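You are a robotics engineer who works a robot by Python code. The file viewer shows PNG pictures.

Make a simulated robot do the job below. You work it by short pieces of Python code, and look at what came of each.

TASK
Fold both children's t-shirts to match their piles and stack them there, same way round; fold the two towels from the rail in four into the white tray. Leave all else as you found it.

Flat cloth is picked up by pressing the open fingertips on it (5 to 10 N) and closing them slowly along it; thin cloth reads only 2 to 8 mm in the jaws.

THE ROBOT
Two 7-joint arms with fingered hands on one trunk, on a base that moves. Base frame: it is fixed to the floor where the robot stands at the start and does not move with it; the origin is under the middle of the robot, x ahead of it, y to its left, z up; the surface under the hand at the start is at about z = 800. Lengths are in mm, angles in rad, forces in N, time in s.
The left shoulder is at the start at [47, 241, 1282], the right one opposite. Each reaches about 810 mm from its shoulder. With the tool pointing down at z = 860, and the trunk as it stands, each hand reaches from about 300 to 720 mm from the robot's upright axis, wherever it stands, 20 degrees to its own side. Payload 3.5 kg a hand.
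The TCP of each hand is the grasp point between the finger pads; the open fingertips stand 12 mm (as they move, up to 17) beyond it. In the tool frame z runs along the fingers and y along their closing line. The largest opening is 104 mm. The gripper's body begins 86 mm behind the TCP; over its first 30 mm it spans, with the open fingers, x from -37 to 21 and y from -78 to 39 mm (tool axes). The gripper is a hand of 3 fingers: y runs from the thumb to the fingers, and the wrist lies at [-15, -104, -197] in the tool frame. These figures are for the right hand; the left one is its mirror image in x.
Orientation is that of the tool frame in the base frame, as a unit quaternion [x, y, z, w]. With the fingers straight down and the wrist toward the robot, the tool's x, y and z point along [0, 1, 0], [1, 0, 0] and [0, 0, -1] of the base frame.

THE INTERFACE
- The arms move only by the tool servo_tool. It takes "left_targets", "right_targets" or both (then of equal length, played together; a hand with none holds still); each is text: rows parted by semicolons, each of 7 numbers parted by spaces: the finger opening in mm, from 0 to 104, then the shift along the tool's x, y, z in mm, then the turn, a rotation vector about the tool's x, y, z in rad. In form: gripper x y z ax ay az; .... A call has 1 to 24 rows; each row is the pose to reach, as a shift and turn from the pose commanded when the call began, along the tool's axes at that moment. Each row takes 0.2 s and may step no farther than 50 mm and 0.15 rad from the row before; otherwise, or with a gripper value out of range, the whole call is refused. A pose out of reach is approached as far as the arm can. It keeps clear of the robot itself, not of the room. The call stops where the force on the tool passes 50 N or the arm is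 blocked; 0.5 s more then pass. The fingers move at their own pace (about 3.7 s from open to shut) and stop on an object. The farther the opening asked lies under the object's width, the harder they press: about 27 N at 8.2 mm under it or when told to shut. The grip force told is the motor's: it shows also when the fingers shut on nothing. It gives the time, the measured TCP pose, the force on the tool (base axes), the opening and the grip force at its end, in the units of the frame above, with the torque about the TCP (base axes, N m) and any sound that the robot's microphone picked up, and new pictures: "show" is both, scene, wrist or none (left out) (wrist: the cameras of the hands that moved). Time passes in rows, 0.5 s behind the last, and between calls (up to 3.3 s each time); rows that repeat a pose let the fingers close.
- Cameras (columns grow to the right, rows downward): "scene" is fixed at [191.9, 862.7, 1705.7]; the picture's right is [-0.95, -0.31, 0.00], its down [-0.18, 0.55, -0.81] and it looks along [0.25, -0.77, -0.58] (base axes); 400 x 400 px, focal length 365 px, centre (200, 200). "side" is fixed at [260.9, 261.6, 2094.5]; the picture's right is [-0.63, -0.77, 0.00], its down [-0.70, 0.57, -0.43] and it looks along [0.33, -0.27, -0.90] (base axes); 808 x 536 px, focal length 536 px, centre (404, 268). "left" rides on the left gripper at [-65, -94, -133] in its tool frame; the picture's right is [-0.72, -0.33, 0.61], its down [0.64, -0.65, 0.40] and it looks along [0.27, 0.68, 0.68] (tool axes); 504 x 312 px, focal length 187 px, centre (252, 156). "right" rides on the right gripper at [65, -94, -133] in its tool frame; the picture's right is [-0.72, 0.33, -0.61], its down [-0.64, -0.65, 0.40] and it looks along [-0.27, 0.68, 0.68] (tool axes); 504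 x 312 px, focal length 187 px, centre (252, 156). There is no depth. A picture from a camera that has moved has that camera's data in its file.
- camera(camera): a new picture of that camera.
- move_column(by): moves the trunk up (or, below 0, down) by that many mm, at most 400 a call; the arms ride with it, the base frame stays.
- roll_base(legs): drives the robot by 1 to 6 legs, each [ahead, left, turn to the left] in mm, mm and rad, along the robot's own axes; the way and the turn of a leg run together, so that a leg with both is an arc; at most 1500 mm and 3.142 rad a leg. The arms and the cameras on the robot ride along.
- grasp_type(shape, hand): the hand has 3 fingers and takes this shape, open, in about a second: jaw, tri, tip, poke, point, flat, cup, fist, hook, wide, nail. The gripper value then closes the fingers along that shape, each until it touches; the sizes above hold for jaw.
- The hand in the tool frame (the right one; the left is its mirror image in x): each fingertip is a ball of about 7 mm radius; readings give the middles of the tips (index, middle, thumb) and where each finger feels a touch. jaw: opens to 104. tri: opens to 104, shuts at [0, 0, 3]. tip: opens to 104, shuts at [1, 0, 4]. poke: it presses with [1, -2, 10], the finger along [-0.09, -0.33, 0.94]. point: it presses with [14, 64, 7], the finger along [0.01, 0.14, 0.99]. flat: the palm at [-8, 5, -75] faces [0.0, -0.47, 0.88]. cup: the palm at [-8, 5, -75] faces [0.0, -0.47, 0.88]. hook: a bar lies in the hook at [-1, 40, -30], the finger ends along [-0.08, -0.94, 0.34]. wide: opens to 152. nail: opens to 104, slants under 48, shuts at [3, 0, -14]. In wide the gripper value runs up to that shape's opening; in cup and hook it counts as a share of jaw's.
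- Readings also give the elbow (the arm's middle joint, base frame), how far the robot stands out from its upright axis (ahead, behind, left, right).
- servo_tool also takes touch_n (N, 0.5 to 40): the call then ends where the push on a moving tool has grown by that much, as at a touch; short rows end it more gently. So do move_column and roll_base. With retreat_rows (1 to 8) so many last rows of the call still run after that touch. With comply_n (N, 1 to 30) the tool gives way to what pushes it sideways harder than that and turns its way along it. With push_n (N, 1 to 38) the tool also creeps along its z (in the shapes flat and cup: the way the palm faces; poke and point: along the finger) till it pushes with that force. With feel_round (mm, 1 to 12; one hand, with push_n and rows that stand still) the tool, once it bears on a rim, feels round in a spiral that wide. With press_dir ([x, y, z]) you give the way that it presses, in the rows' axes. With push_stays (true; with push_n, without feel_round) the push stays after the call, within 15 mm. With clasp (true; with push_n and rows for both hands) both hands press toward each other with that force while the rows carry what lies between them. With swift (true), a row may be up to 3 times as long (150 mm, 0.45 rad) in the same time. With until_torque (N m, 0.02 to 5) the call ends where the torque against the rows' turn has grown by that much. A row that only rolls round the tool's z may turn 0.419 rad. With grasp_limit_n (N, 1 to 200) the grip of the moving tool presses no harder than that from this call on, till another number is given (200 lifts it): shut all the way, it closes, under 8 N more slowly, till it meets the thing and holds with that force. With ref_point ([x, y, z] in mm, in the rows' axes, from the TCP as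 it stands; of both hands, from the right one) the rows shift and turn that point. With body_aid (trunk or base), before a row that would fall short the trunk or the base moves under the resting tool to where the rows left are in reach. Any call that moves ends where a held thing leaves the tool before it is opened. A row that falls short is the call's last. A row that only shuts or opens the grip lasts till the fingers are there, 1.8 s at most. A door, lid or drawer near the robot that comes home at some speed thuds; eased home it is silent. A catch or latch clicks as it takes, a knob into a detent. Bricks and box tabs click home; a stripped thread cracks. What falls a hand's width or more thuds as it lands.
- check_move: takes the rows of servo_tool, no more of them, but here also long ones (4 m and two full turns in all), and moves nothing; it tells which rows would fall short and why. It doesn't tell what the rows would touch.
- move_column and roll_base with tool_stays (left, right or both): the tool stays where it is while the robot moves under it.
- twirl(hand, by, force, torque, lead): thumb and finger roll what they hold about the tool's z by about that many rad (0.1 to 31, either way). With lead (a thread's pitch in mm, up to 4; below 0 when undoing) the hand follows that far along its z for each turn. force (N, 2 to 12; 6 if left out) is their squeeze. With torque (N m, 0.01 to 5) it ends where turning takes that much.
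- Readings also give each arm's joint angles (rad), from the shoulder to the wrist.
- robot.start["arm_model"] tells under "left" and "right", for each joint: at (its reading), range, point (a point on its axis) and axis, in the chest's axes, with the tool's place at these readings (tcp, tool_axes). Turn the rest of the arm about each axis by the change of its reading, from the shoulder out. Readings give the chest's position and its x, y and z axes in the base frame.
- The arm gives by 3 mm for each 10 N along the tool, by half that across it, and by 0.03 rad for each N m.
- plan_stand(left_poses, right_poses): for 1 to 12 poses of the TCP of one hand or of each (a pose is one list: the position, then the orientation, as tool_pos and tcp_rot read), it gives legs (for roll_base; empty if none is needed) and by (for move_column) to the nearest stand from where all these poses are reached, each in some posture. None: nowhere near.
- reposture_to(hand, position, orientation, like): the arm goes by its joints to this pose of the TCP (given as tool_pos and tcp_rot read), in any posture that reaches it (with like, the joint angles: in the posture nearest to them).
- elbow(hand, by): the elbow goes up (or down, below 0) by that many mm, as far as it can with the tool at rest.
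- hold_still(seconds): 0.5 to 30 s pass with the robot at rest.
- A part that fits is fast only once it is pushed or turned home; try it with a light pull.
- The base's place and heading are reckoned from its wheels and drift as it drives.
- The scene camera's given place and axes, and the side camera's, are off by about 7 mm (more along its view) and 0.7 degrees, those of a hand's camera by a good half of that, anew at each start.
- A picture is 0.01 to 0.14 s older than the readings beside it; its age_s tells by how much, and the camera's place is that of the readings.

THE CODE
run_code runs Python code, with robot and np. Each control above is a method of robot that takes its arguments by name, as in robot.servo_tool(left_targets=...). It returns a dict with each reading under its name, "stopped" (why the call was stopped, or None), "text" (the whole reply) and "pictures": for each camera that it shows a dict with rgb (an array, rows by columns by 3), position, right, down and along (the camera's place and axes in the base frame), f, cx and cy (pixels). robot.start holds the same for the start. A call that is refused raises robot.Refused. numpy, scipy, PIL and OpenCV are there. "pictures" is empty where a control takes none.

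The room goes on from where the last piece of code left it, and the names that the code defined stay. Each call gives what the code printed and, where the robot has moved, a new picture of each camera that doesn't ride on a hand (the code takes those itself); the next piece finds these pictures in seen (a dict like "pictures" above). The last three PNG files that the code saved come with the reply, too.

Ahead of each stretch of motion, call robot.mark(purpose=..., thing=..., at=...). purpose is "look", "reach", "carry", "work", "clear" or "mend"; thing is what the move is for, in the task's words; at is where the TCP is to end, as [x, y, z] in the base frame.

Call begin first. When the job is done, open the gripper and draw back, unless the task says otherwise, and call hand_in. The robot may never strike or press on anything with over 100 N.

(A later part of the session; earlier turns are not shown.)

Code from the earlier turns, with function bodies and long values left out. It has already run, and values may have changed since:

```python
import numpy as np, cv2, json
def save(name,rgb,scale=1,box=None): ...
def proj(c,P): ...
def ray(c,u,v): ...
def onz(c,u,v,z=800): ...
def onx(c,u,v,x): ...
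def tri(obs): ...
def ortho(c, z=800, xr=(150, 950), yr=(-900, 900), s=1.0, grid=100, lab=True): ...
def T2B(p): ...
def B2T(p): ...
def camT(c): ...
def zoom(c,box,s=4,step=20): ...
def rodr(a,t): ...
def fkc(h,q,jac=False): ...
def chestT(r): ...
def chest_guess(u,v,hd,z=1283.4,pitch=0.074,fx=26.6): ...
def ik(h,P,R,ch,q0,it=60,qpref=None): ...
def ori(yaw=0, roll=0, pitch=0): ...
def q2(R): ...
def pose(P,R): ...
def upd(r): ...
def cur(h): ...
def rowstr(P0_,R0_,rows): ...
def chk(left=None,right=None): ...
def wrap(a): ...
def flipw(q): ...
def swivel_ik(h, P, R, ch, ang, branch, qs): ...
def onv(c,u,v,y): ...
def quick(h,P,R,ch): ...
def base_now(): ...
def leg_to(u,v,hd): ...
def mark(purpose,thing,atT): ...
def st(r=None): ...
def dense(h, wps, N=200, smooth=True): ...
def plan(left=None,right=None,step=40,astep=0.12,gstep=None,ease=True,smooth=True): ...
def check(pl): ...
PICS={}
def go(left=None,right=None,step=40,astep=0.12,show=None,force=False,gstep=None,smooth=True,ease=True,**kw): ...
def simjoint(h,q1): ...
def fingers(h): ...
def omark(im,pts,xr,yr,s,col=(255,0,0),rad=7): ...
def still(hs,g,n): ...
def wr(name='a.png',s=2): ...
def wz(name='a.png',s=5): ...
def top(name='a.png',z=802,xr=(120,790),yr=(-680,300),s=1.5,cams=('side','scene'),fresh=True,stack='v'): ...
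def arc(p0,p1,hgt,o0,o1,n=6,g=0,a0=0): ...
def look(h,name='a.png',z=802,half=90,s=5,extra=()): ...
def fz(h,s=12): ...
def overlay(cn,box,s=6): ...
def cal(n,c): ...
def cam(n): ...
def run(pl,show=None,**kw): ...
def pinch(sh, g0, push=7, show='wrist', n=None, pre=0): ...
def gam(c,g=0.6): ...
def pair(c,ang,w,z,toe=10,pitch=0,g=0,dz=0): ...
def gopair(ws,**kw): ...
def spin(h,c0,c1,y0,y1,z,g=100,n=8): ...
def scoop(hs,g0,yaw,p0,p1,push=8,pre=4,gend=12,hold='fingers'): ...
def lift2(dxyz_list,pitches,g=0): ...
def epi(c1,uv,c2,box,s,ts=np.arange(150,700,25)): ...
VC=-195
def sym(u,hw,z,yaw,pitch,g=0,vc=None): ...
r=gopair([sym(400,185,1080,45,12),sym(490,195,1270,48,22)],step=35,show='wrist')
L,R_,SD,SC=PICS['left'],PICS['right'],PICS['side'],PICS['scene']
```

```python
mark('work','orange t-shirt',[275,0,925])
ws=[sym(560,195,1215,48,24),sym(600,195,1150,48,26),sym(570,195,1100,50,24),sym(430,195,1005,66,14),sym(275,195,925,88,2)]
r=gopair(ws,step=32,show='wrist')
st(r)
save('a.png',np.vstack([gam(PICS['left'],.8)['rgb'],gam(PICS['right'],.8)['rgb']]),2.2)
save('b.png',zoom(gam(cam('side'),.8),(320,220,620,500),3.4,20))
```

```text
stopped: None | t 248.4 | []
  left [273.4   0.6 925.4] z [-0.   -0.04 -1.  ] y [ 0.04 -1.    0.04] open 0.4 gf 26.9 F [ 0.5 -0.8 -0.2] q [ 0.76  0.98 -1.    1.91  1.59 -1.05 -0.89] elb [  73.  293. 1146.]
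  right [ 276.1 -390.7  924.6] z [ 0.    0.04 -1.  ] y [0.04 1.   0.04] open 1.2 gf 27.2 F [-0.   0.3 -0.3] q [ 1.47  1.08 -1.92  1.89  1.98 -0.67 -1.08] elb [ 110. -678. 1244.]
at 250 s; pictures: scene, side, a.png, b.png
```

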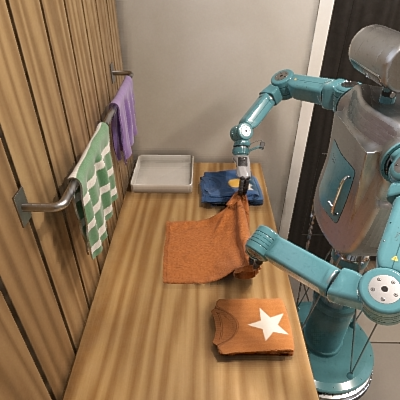

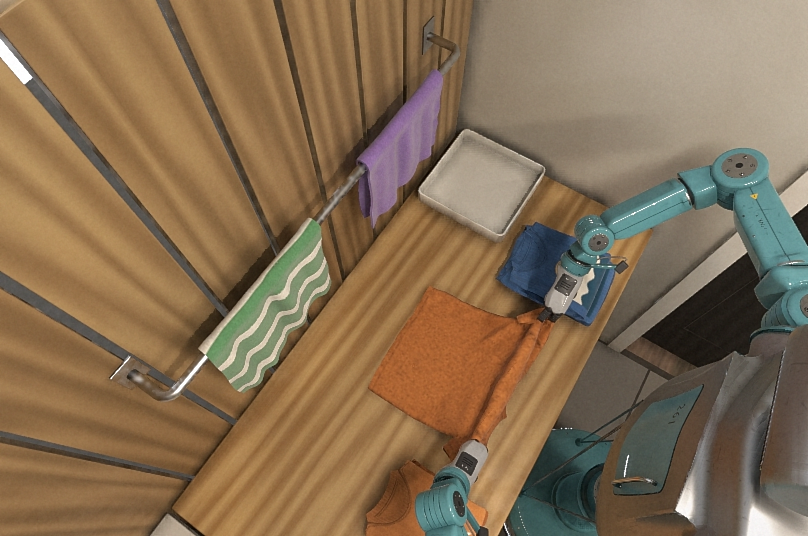

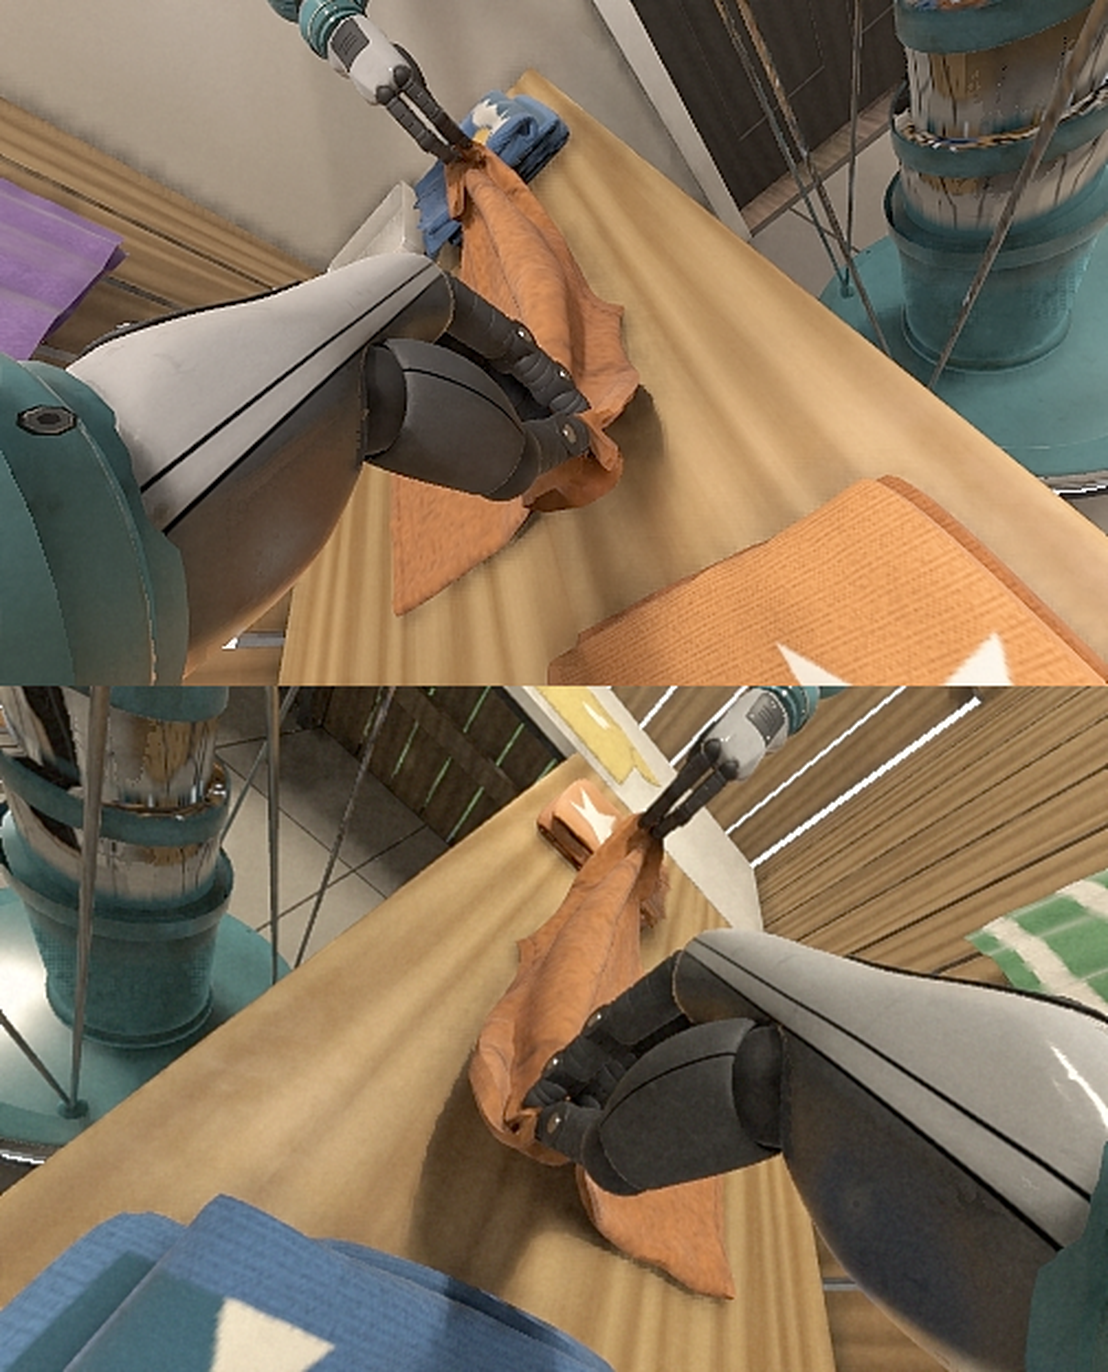

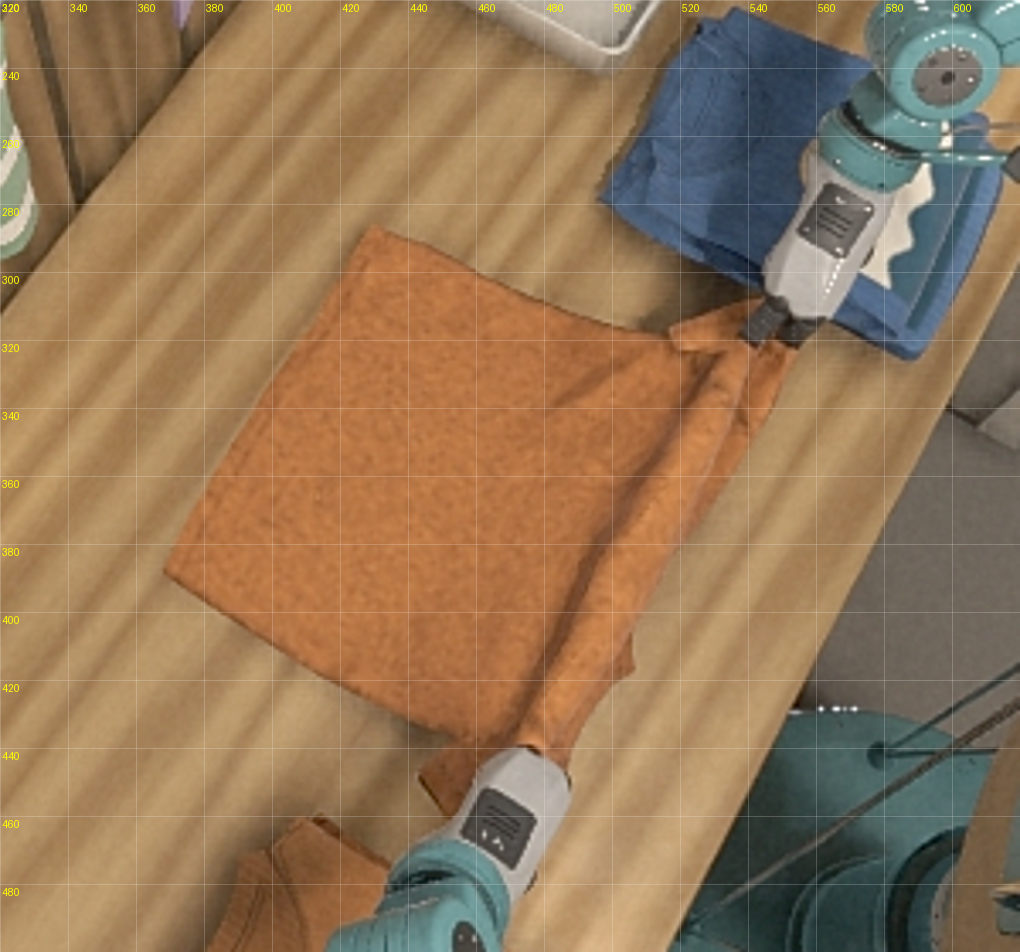

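```python
L,R_,SD,SC=PICS['left'],PICS['right'],PICS['side'],cam('scene')
save('a.png',np.hstack([zoom(gam(L,.7),(195,55,315,245),5.5,20),zoom(gam(R_,.7),(195,50,315,240),5.5,20)]))
print('hem',onz(SD,368,388,803).round(),onz(SD,430,286,803).round())
print('neck L',tri([(R_,235,116),(SD,506,417)]),tri([(L,290,175),(R_,235,116),(SD,506,417)]))
save('b.png',epi(L,[(283,139),(290,175)],R_,(195,50,315,240),5.5,ts=np.arange(150,500,10)))
for q in [(283,139),(290,175)]: print([ (z,onz(L,*q,z).round()) for z in (805,820,840)])
```

```text
hem [556. -45. 803.] [ 569. -356.  803.]
neck L (array([ 241.8, -161.9,  808.5]), array([1.5, 1.5])) (array([ 253.8, -135.6,  780.8]), array([37.1, 12.1, 34.6]))
[(805, array([ 244., -158.,  805.])), (820, array([ 241., -143.,  820.])), (840, array([ 238., -122.,  840.]))]
[(805, array([267., -82., 805.])), (820, array([263., -72., 820.])), (840, array([258., -58., 840.]))]
at 250 s; pictures: a.png, b.png
```

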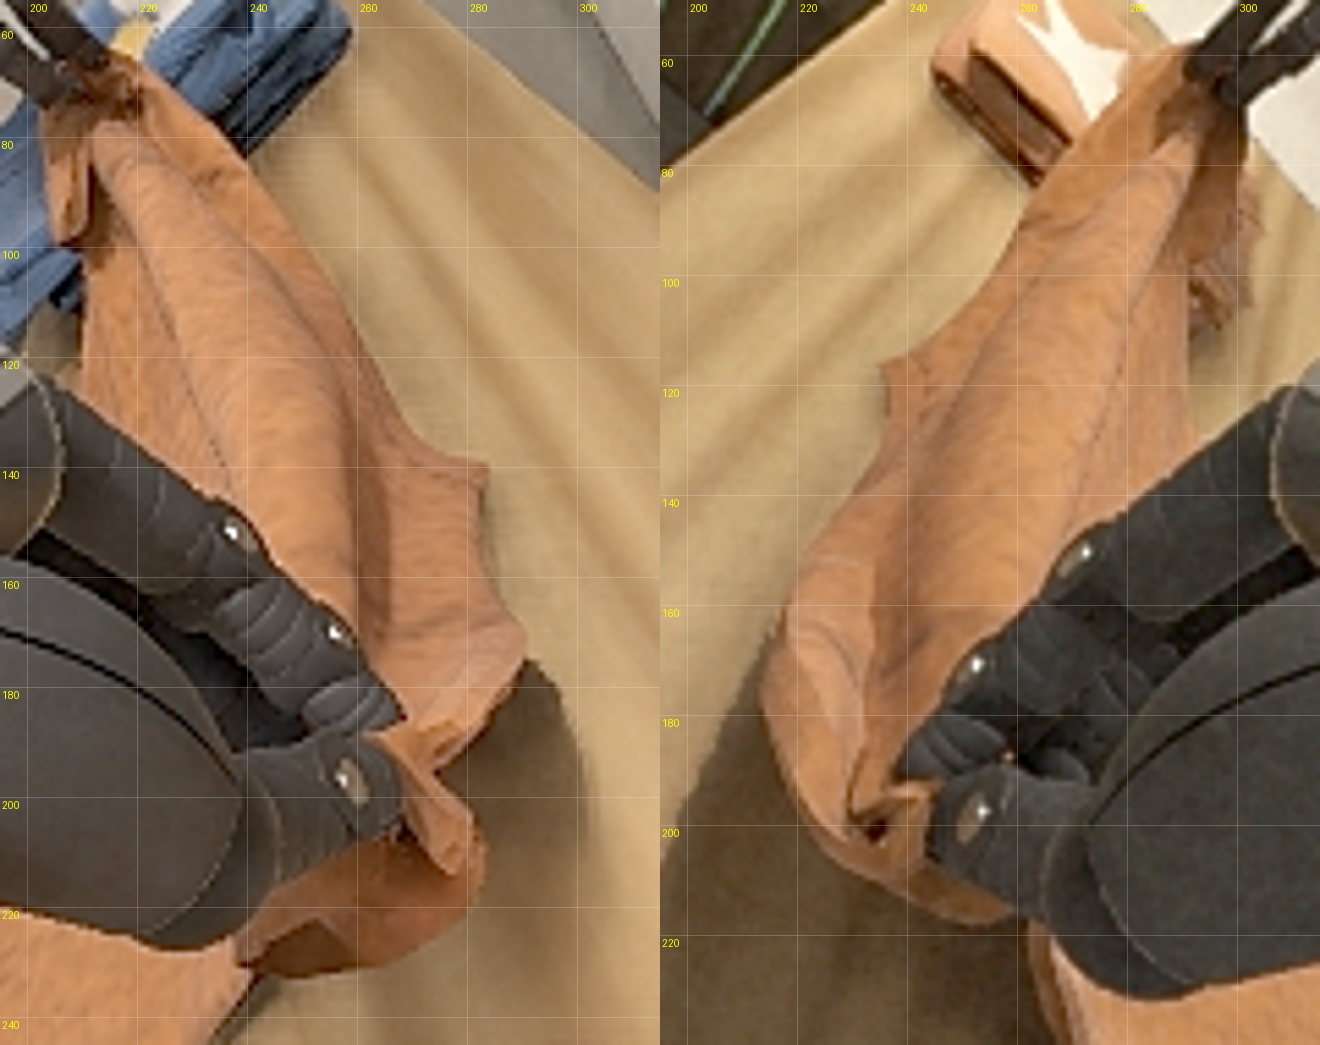

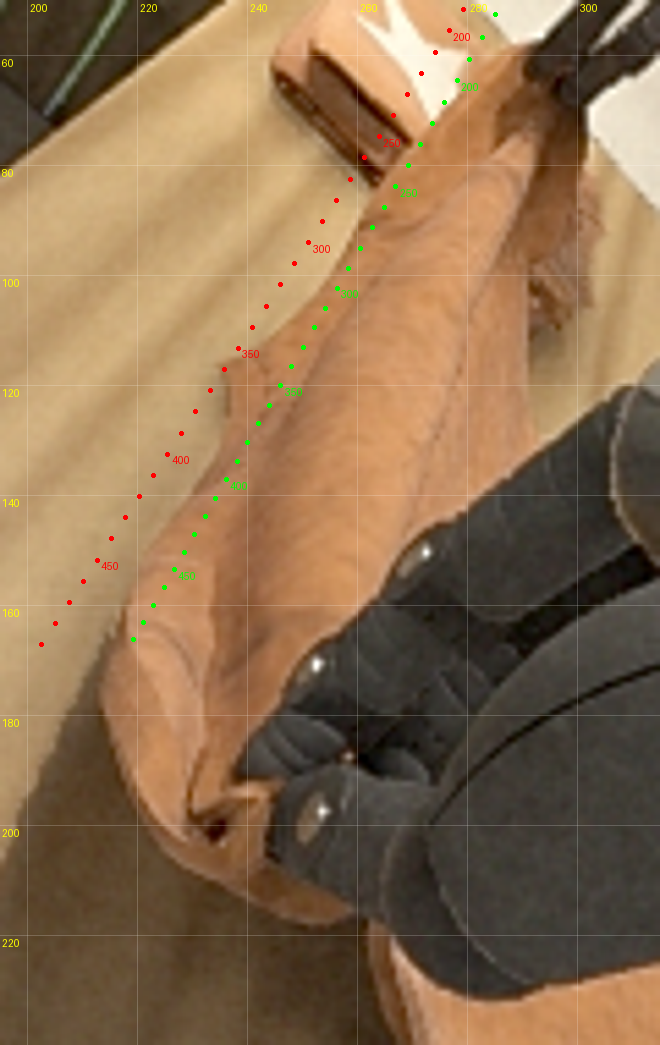

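```python
ws=[sym(272,195,948,88,2),sym(300,195,915,90,1),sym(335,195,865,92,0)]
r=gopair(ws,step=22,show='wrist')
st(r)
L,R_=PICS['left'],PICS['right']
save('a.png',np.hstack([zoom(gam(L,.7),(190,55,350,265),5,20),zoom(gam(R_,.7),(160,50,320,260),5,20)]))
save('b.png',zoom(gam(cam('side'),.8),(320,220,620,500),3.4,20))
```

```text
stopped: None | t 252.2 | []
  left [335.5  -1.2 865.1] z [-0.  0. -1.] y [-0.04 -1.   -0.  ] open 0.4 gf 26.3 F [ 0.8 -0.5  0.5] q [ 0.82  0.73 -1.04  1.47  1.59 -1.13 -1.17] elb [ 116.  240. 1115.]
  right [ 334.9 -389.5  865.4] z [ 0.  0. -1.] y [-0.04  1.    0.  ] open 1.2 gf 26.8 F [-0.5  0.5 -0.4] q [ 1.32  0.84 -1.84  1.48  2.12 -0.76 -1.36] elb [ 156. -631. 1205.]
at 252 s; pictures: scene, side, a.png, b.png
```

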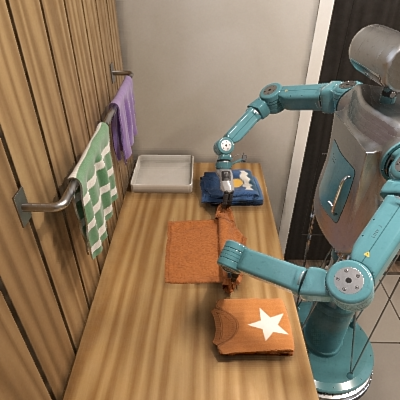

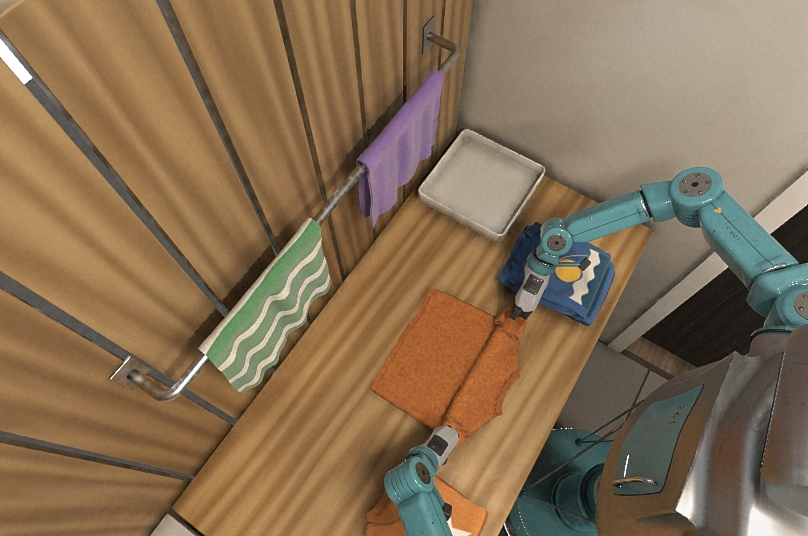

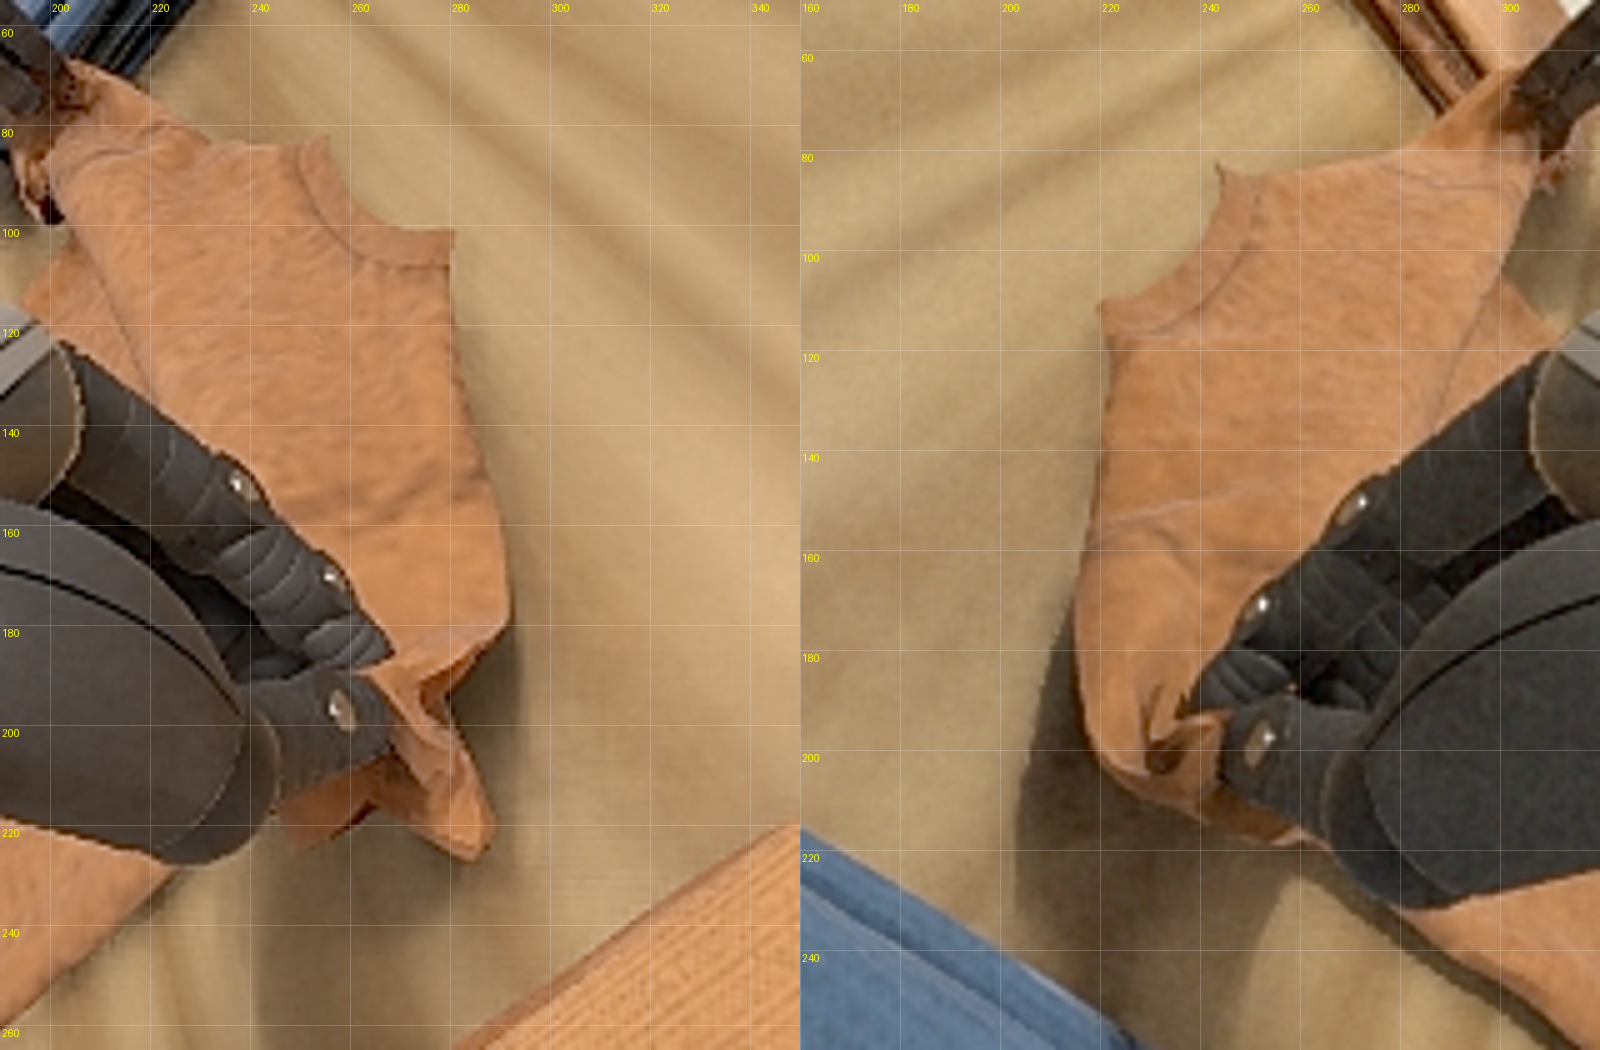

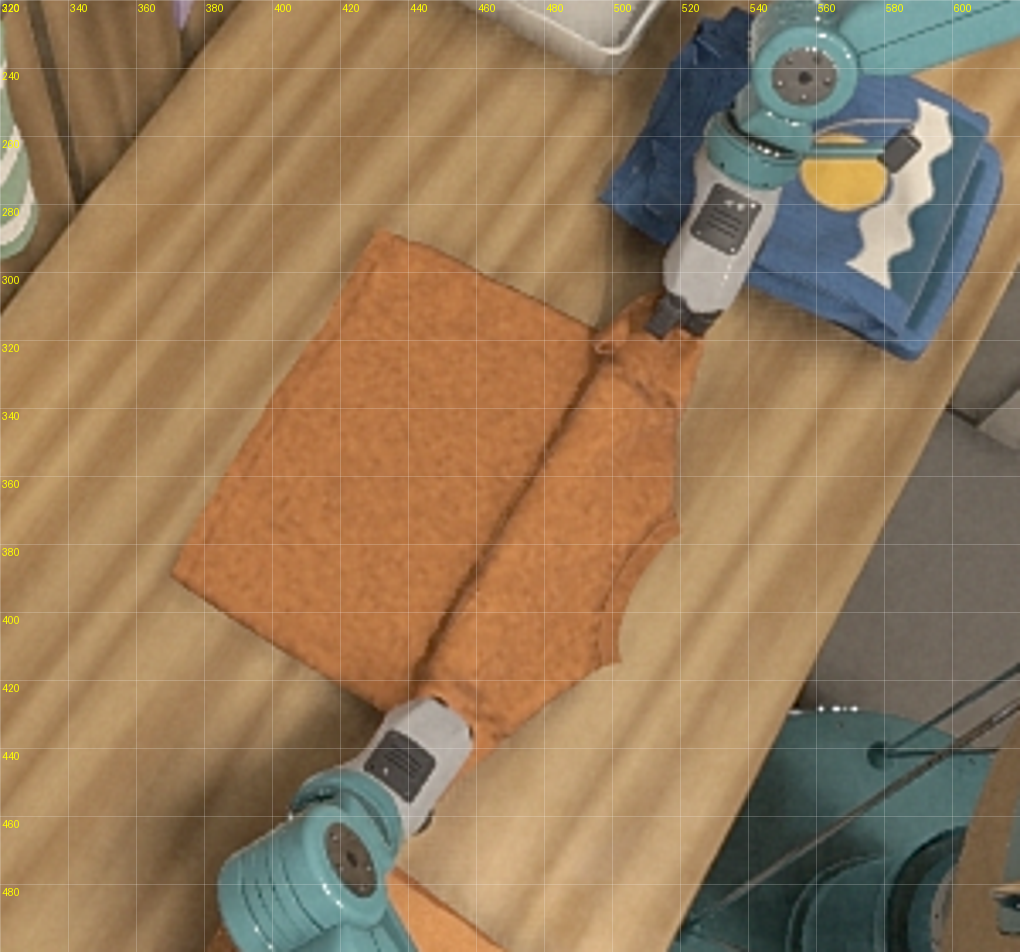

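```python
ws=[sym(322,196,835,93,0),sym(295,197,825,95,0),sym(252,197,823,98,0)]
r=gopair(ws,step=18,show='wrist')
st(r)
L,R_=PICS['left'],PICS['right']
save('a.png',np.hstack([zoom(gam(L,.7),(190,35,370,265),4.5,20),zoom(gam(R_,.7),(140,30,320,260),4.5,20)]))
top('b.png',z=804,xr=(90,640),yr=(-480,80),s=1.7,stack='h')
```

```text
stopped: None | t 254.3 | []
  left [251.6   2.7 822.9] z [ 0.01  0.   -1.  ] y [-0.14 -0.99 -0.  ] open 0.3 gf 27.1 F [-0.8 -0.4  0. ] q [ 0.64  0.86 -1.09  1.68  1.54 -1.   -1.22] elb [  70.  267. 1108.]
  right [ 252.1 -392.8  823.1] z [ 0.01  0.   -1.  ] y [-0.14  0.99  0.  ] open 1.2 gf 26.9 F [-0.   0.2 -0.2] q [ 1.23  0.94 -1.92  1.68  2.01 -0.62 -1.4 ] elb [ 127. -652. 1193.]
at 257 s; pictures: scene, side, a.png, b.png
```

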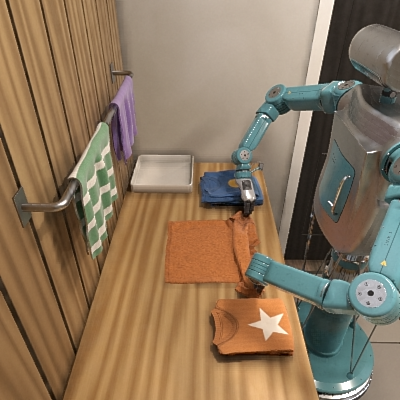

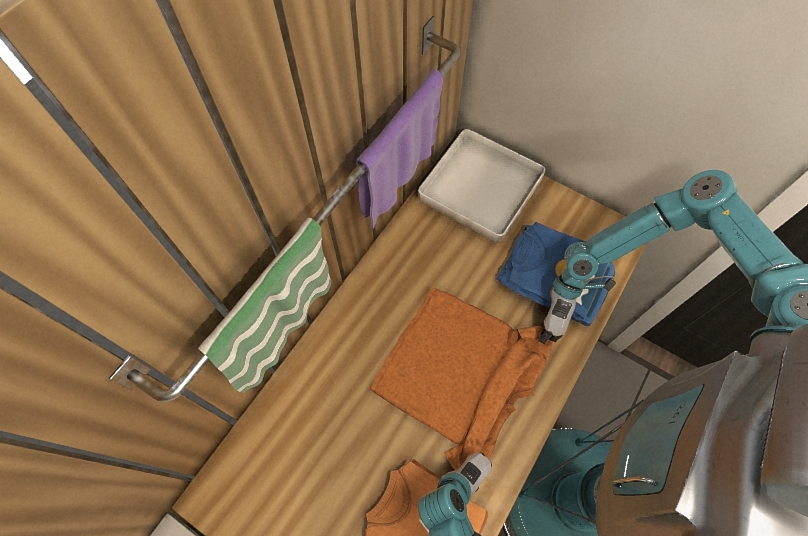

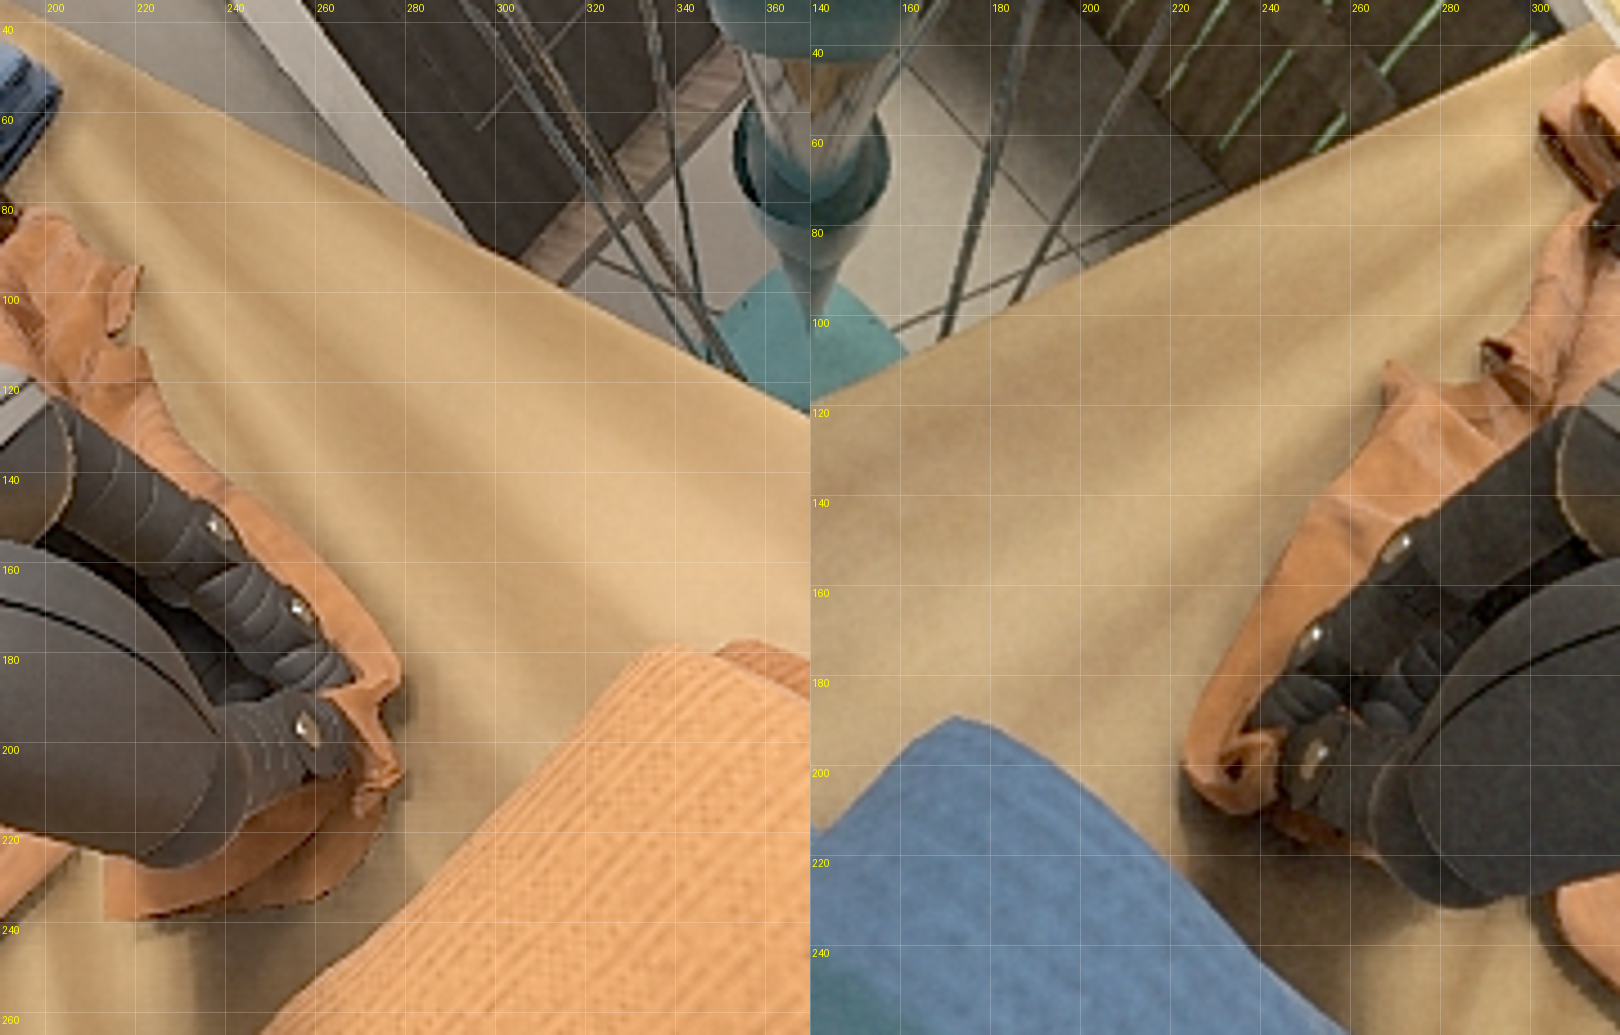

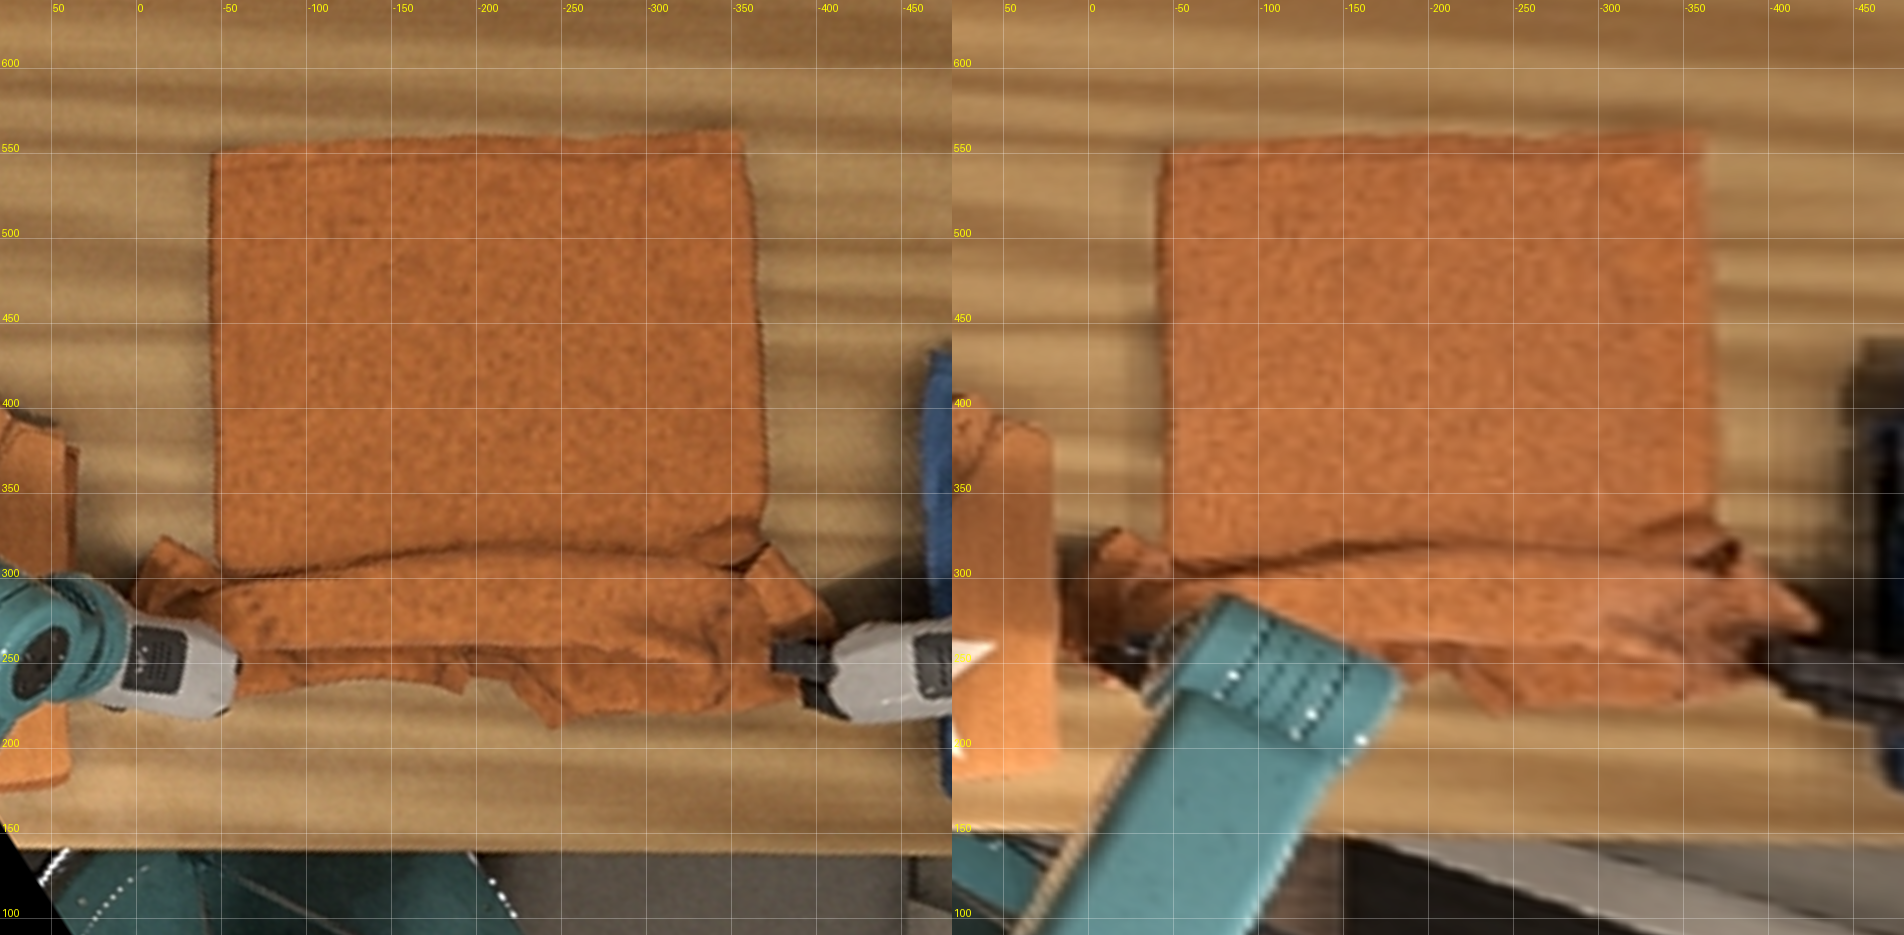

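```python
mark('mend','orange t-shirt',[325,2,824])
r=gopair([sym(290,197,830,100,0),sym(328,197,824,104,0)],step=22)
mark('clear','orange t-shirt',[290,-80,865])
r=gopair([sym(328,199,825,104,0,g=12),sym(327,199,838,104,0,g=22),sym(305,170,868,100,0,g=24),sym(270,125,865,96,0,g=24)],step=28,gstep=6,show='wrist')
st(r)
L,R_=PICS['left'],PICS['right']
save('a.png',np.hstack([ortho(gam(c,.8),z=804,xr=(150,450),yr=(-450,50),s=1.9,grid=50) for c in (L,R_)]))
top('b.png',z=804,xr=(90,640),yr=(-480,80),s=1.7,stack='h')
```

```text
stopped: None | t 261.6 | []
  left [269.3 -69.6 865.1] z [ 0. -0. -1.] y [-0.1  -0.99  0.  ] open 22.8 gf 0.1 F [0.  0.  0.2] q [ 0.77  0.73 -1.15  1.76  1.43 -1.04 -0.92] elb [ 108.  237. 1104.]
  right [ 269.4 -320.1  865. ] z [ 0. -0. -1.] y [-0.11  0.99 -0.  ] open 22.7 gf 0.1 F [ 0.  -0.2 -0.5] q [ 1.39  0.79 -1.98  1.77  1.88 -0.56 -1.04] elb [ 167. -621. 1212.]
at 262 s; pictures: scene, side, a.png, b.png
```

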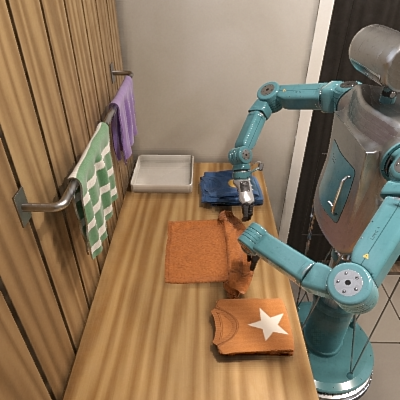

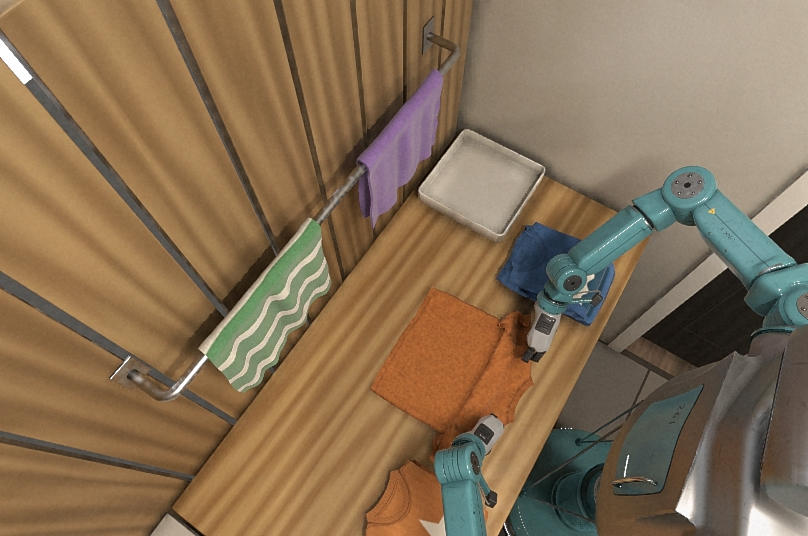

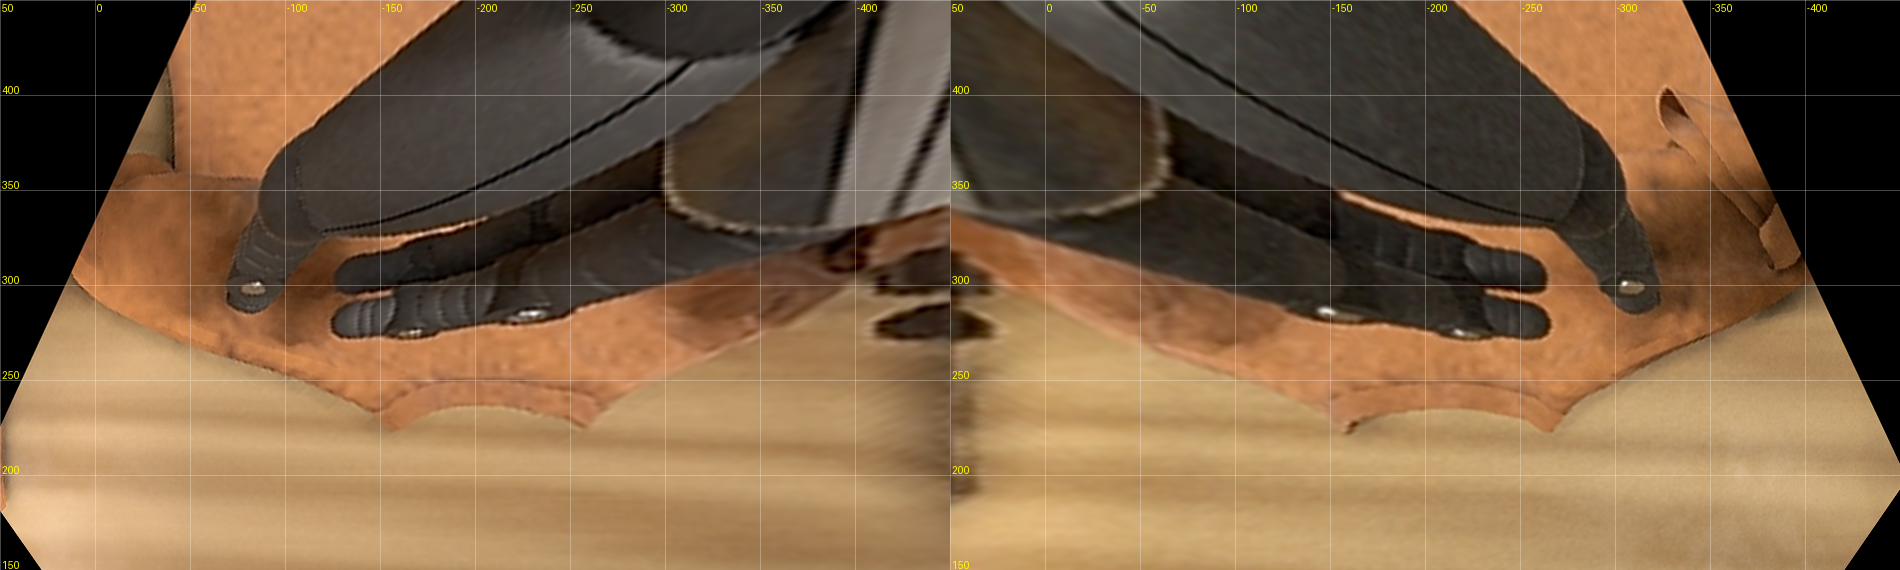

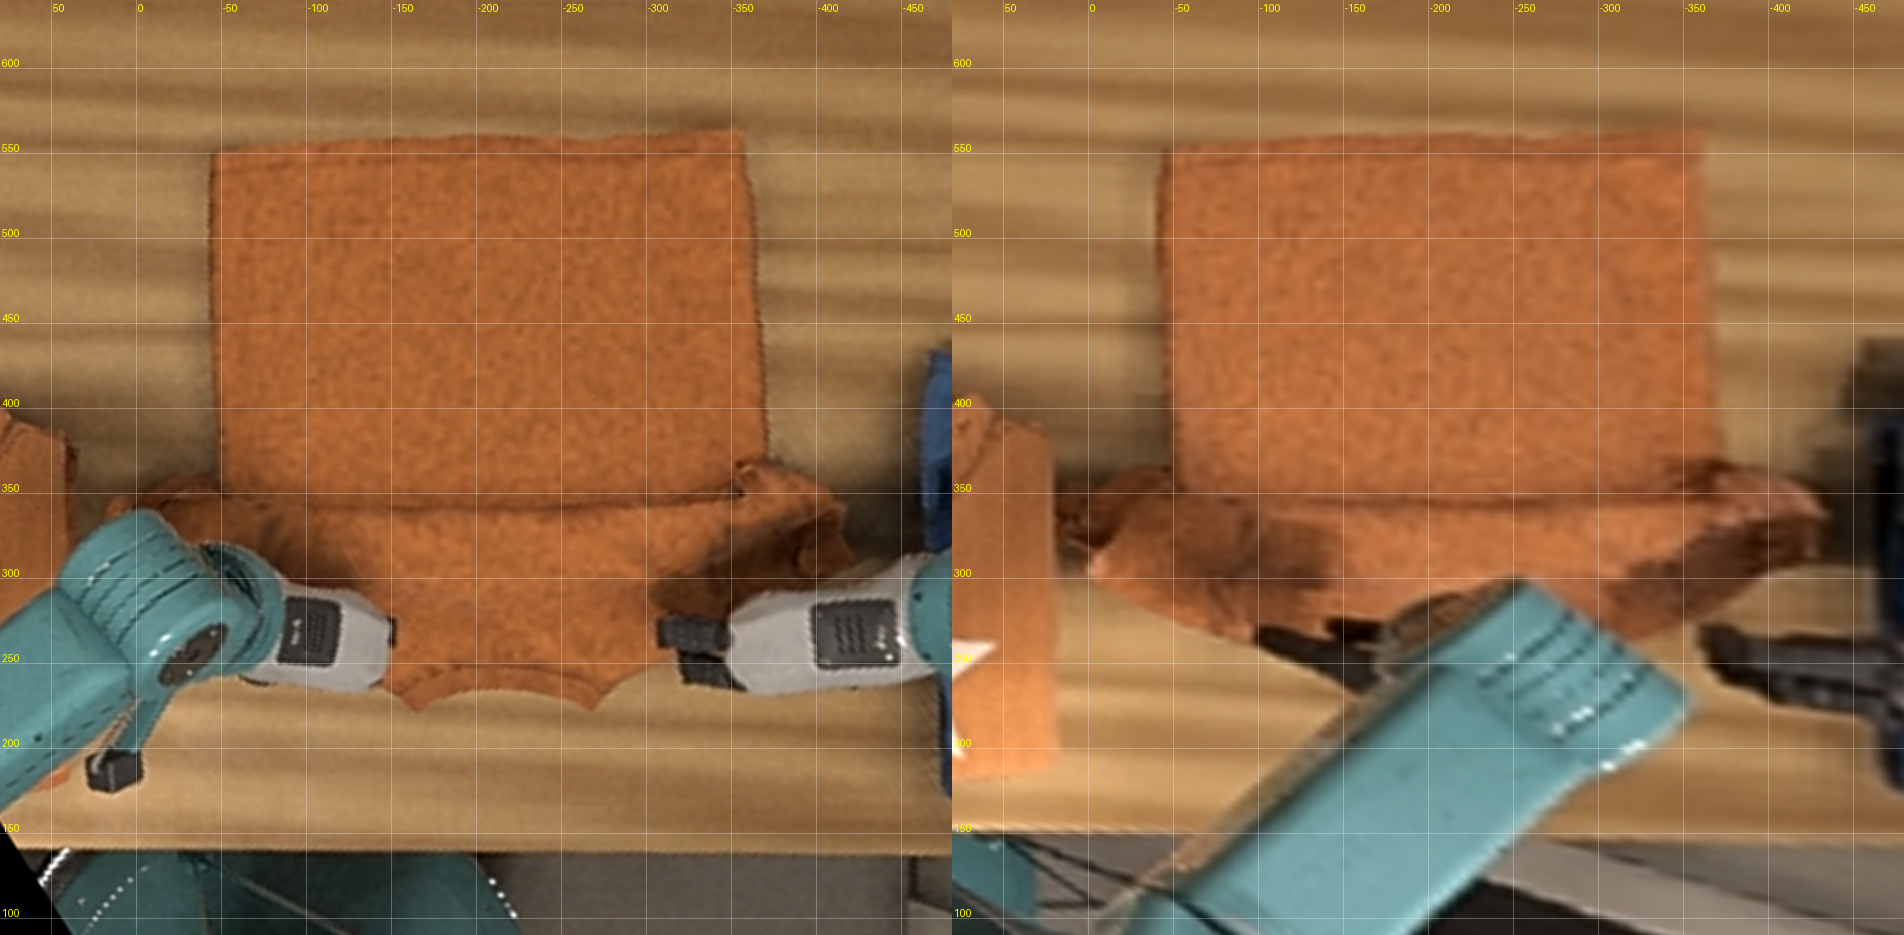

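```python
mark('work','orange t-shirt',[178,-125,815])
r=gopair([sym(270,92,840,96,0,g=24,vc=-209),sym(270,85,817,96,0,g=24,vc=-209)],step=20)
st(r)
z=cur('left')[0][2]
r=gopair([sym(178,85,z,96,0,g=24,vc=-209)],step=14,push_n=2.5,show='wrist')
st(r)
top('b.png',z=804,xr=(90,640),yr=(-480,80),s=1.7,stack='h')
wr('a.png',2)
```

```text
stopped: None | t 263.2 | []
  left [ 270.3 -124.1  816.5] z [ 0. -0. -1.] y [-0.1  -0.99  0.  ] open 22.8 gf 0.1 F [-0.2 -0.   0.3] q [ 0.74  0.54 -1.2   1.57  1.32 -0.97 -0.93] elb [ 120.  187. 1075.]
  right [ 270.2 -293.6  816.6] z [ 0.  0. -1.] y [-0.1   0.99  0.  ] open 22.7 gf 0.1 F [-0.2  0.3 -0.4] q [ 1.28  0.66 -1.99  1.62  1.88 -0.49 -1.07] elb [ 180. -588. 1181.]
stopped: None | t 265.4 | []
  left [ 178.1 -124.4  813.5] z [-0. -0. -1.] y [-0.1  -0.99  0.  ] open 24.0 gf 0.0 F [ 0.9 -0.2  3.1] q [ 0.58  0.66 -1.25  1.9   1.09 -0.92 -0.69] elb [  75.  220. 1065.]
  right [ 178.1 -294.6  813.2] z [-0.  0. -1.] y [-0.11  0.99  0.  ] open 23.9 gf 0.0 F [0.6 0.2 2.3] q [ 1.29  0.74 -2.16  1.93  1.28 -0.34 -0.49] elb [ 164. -612. 1185.]
at 265 s; pictures: scene, side, b.png, a.png
```

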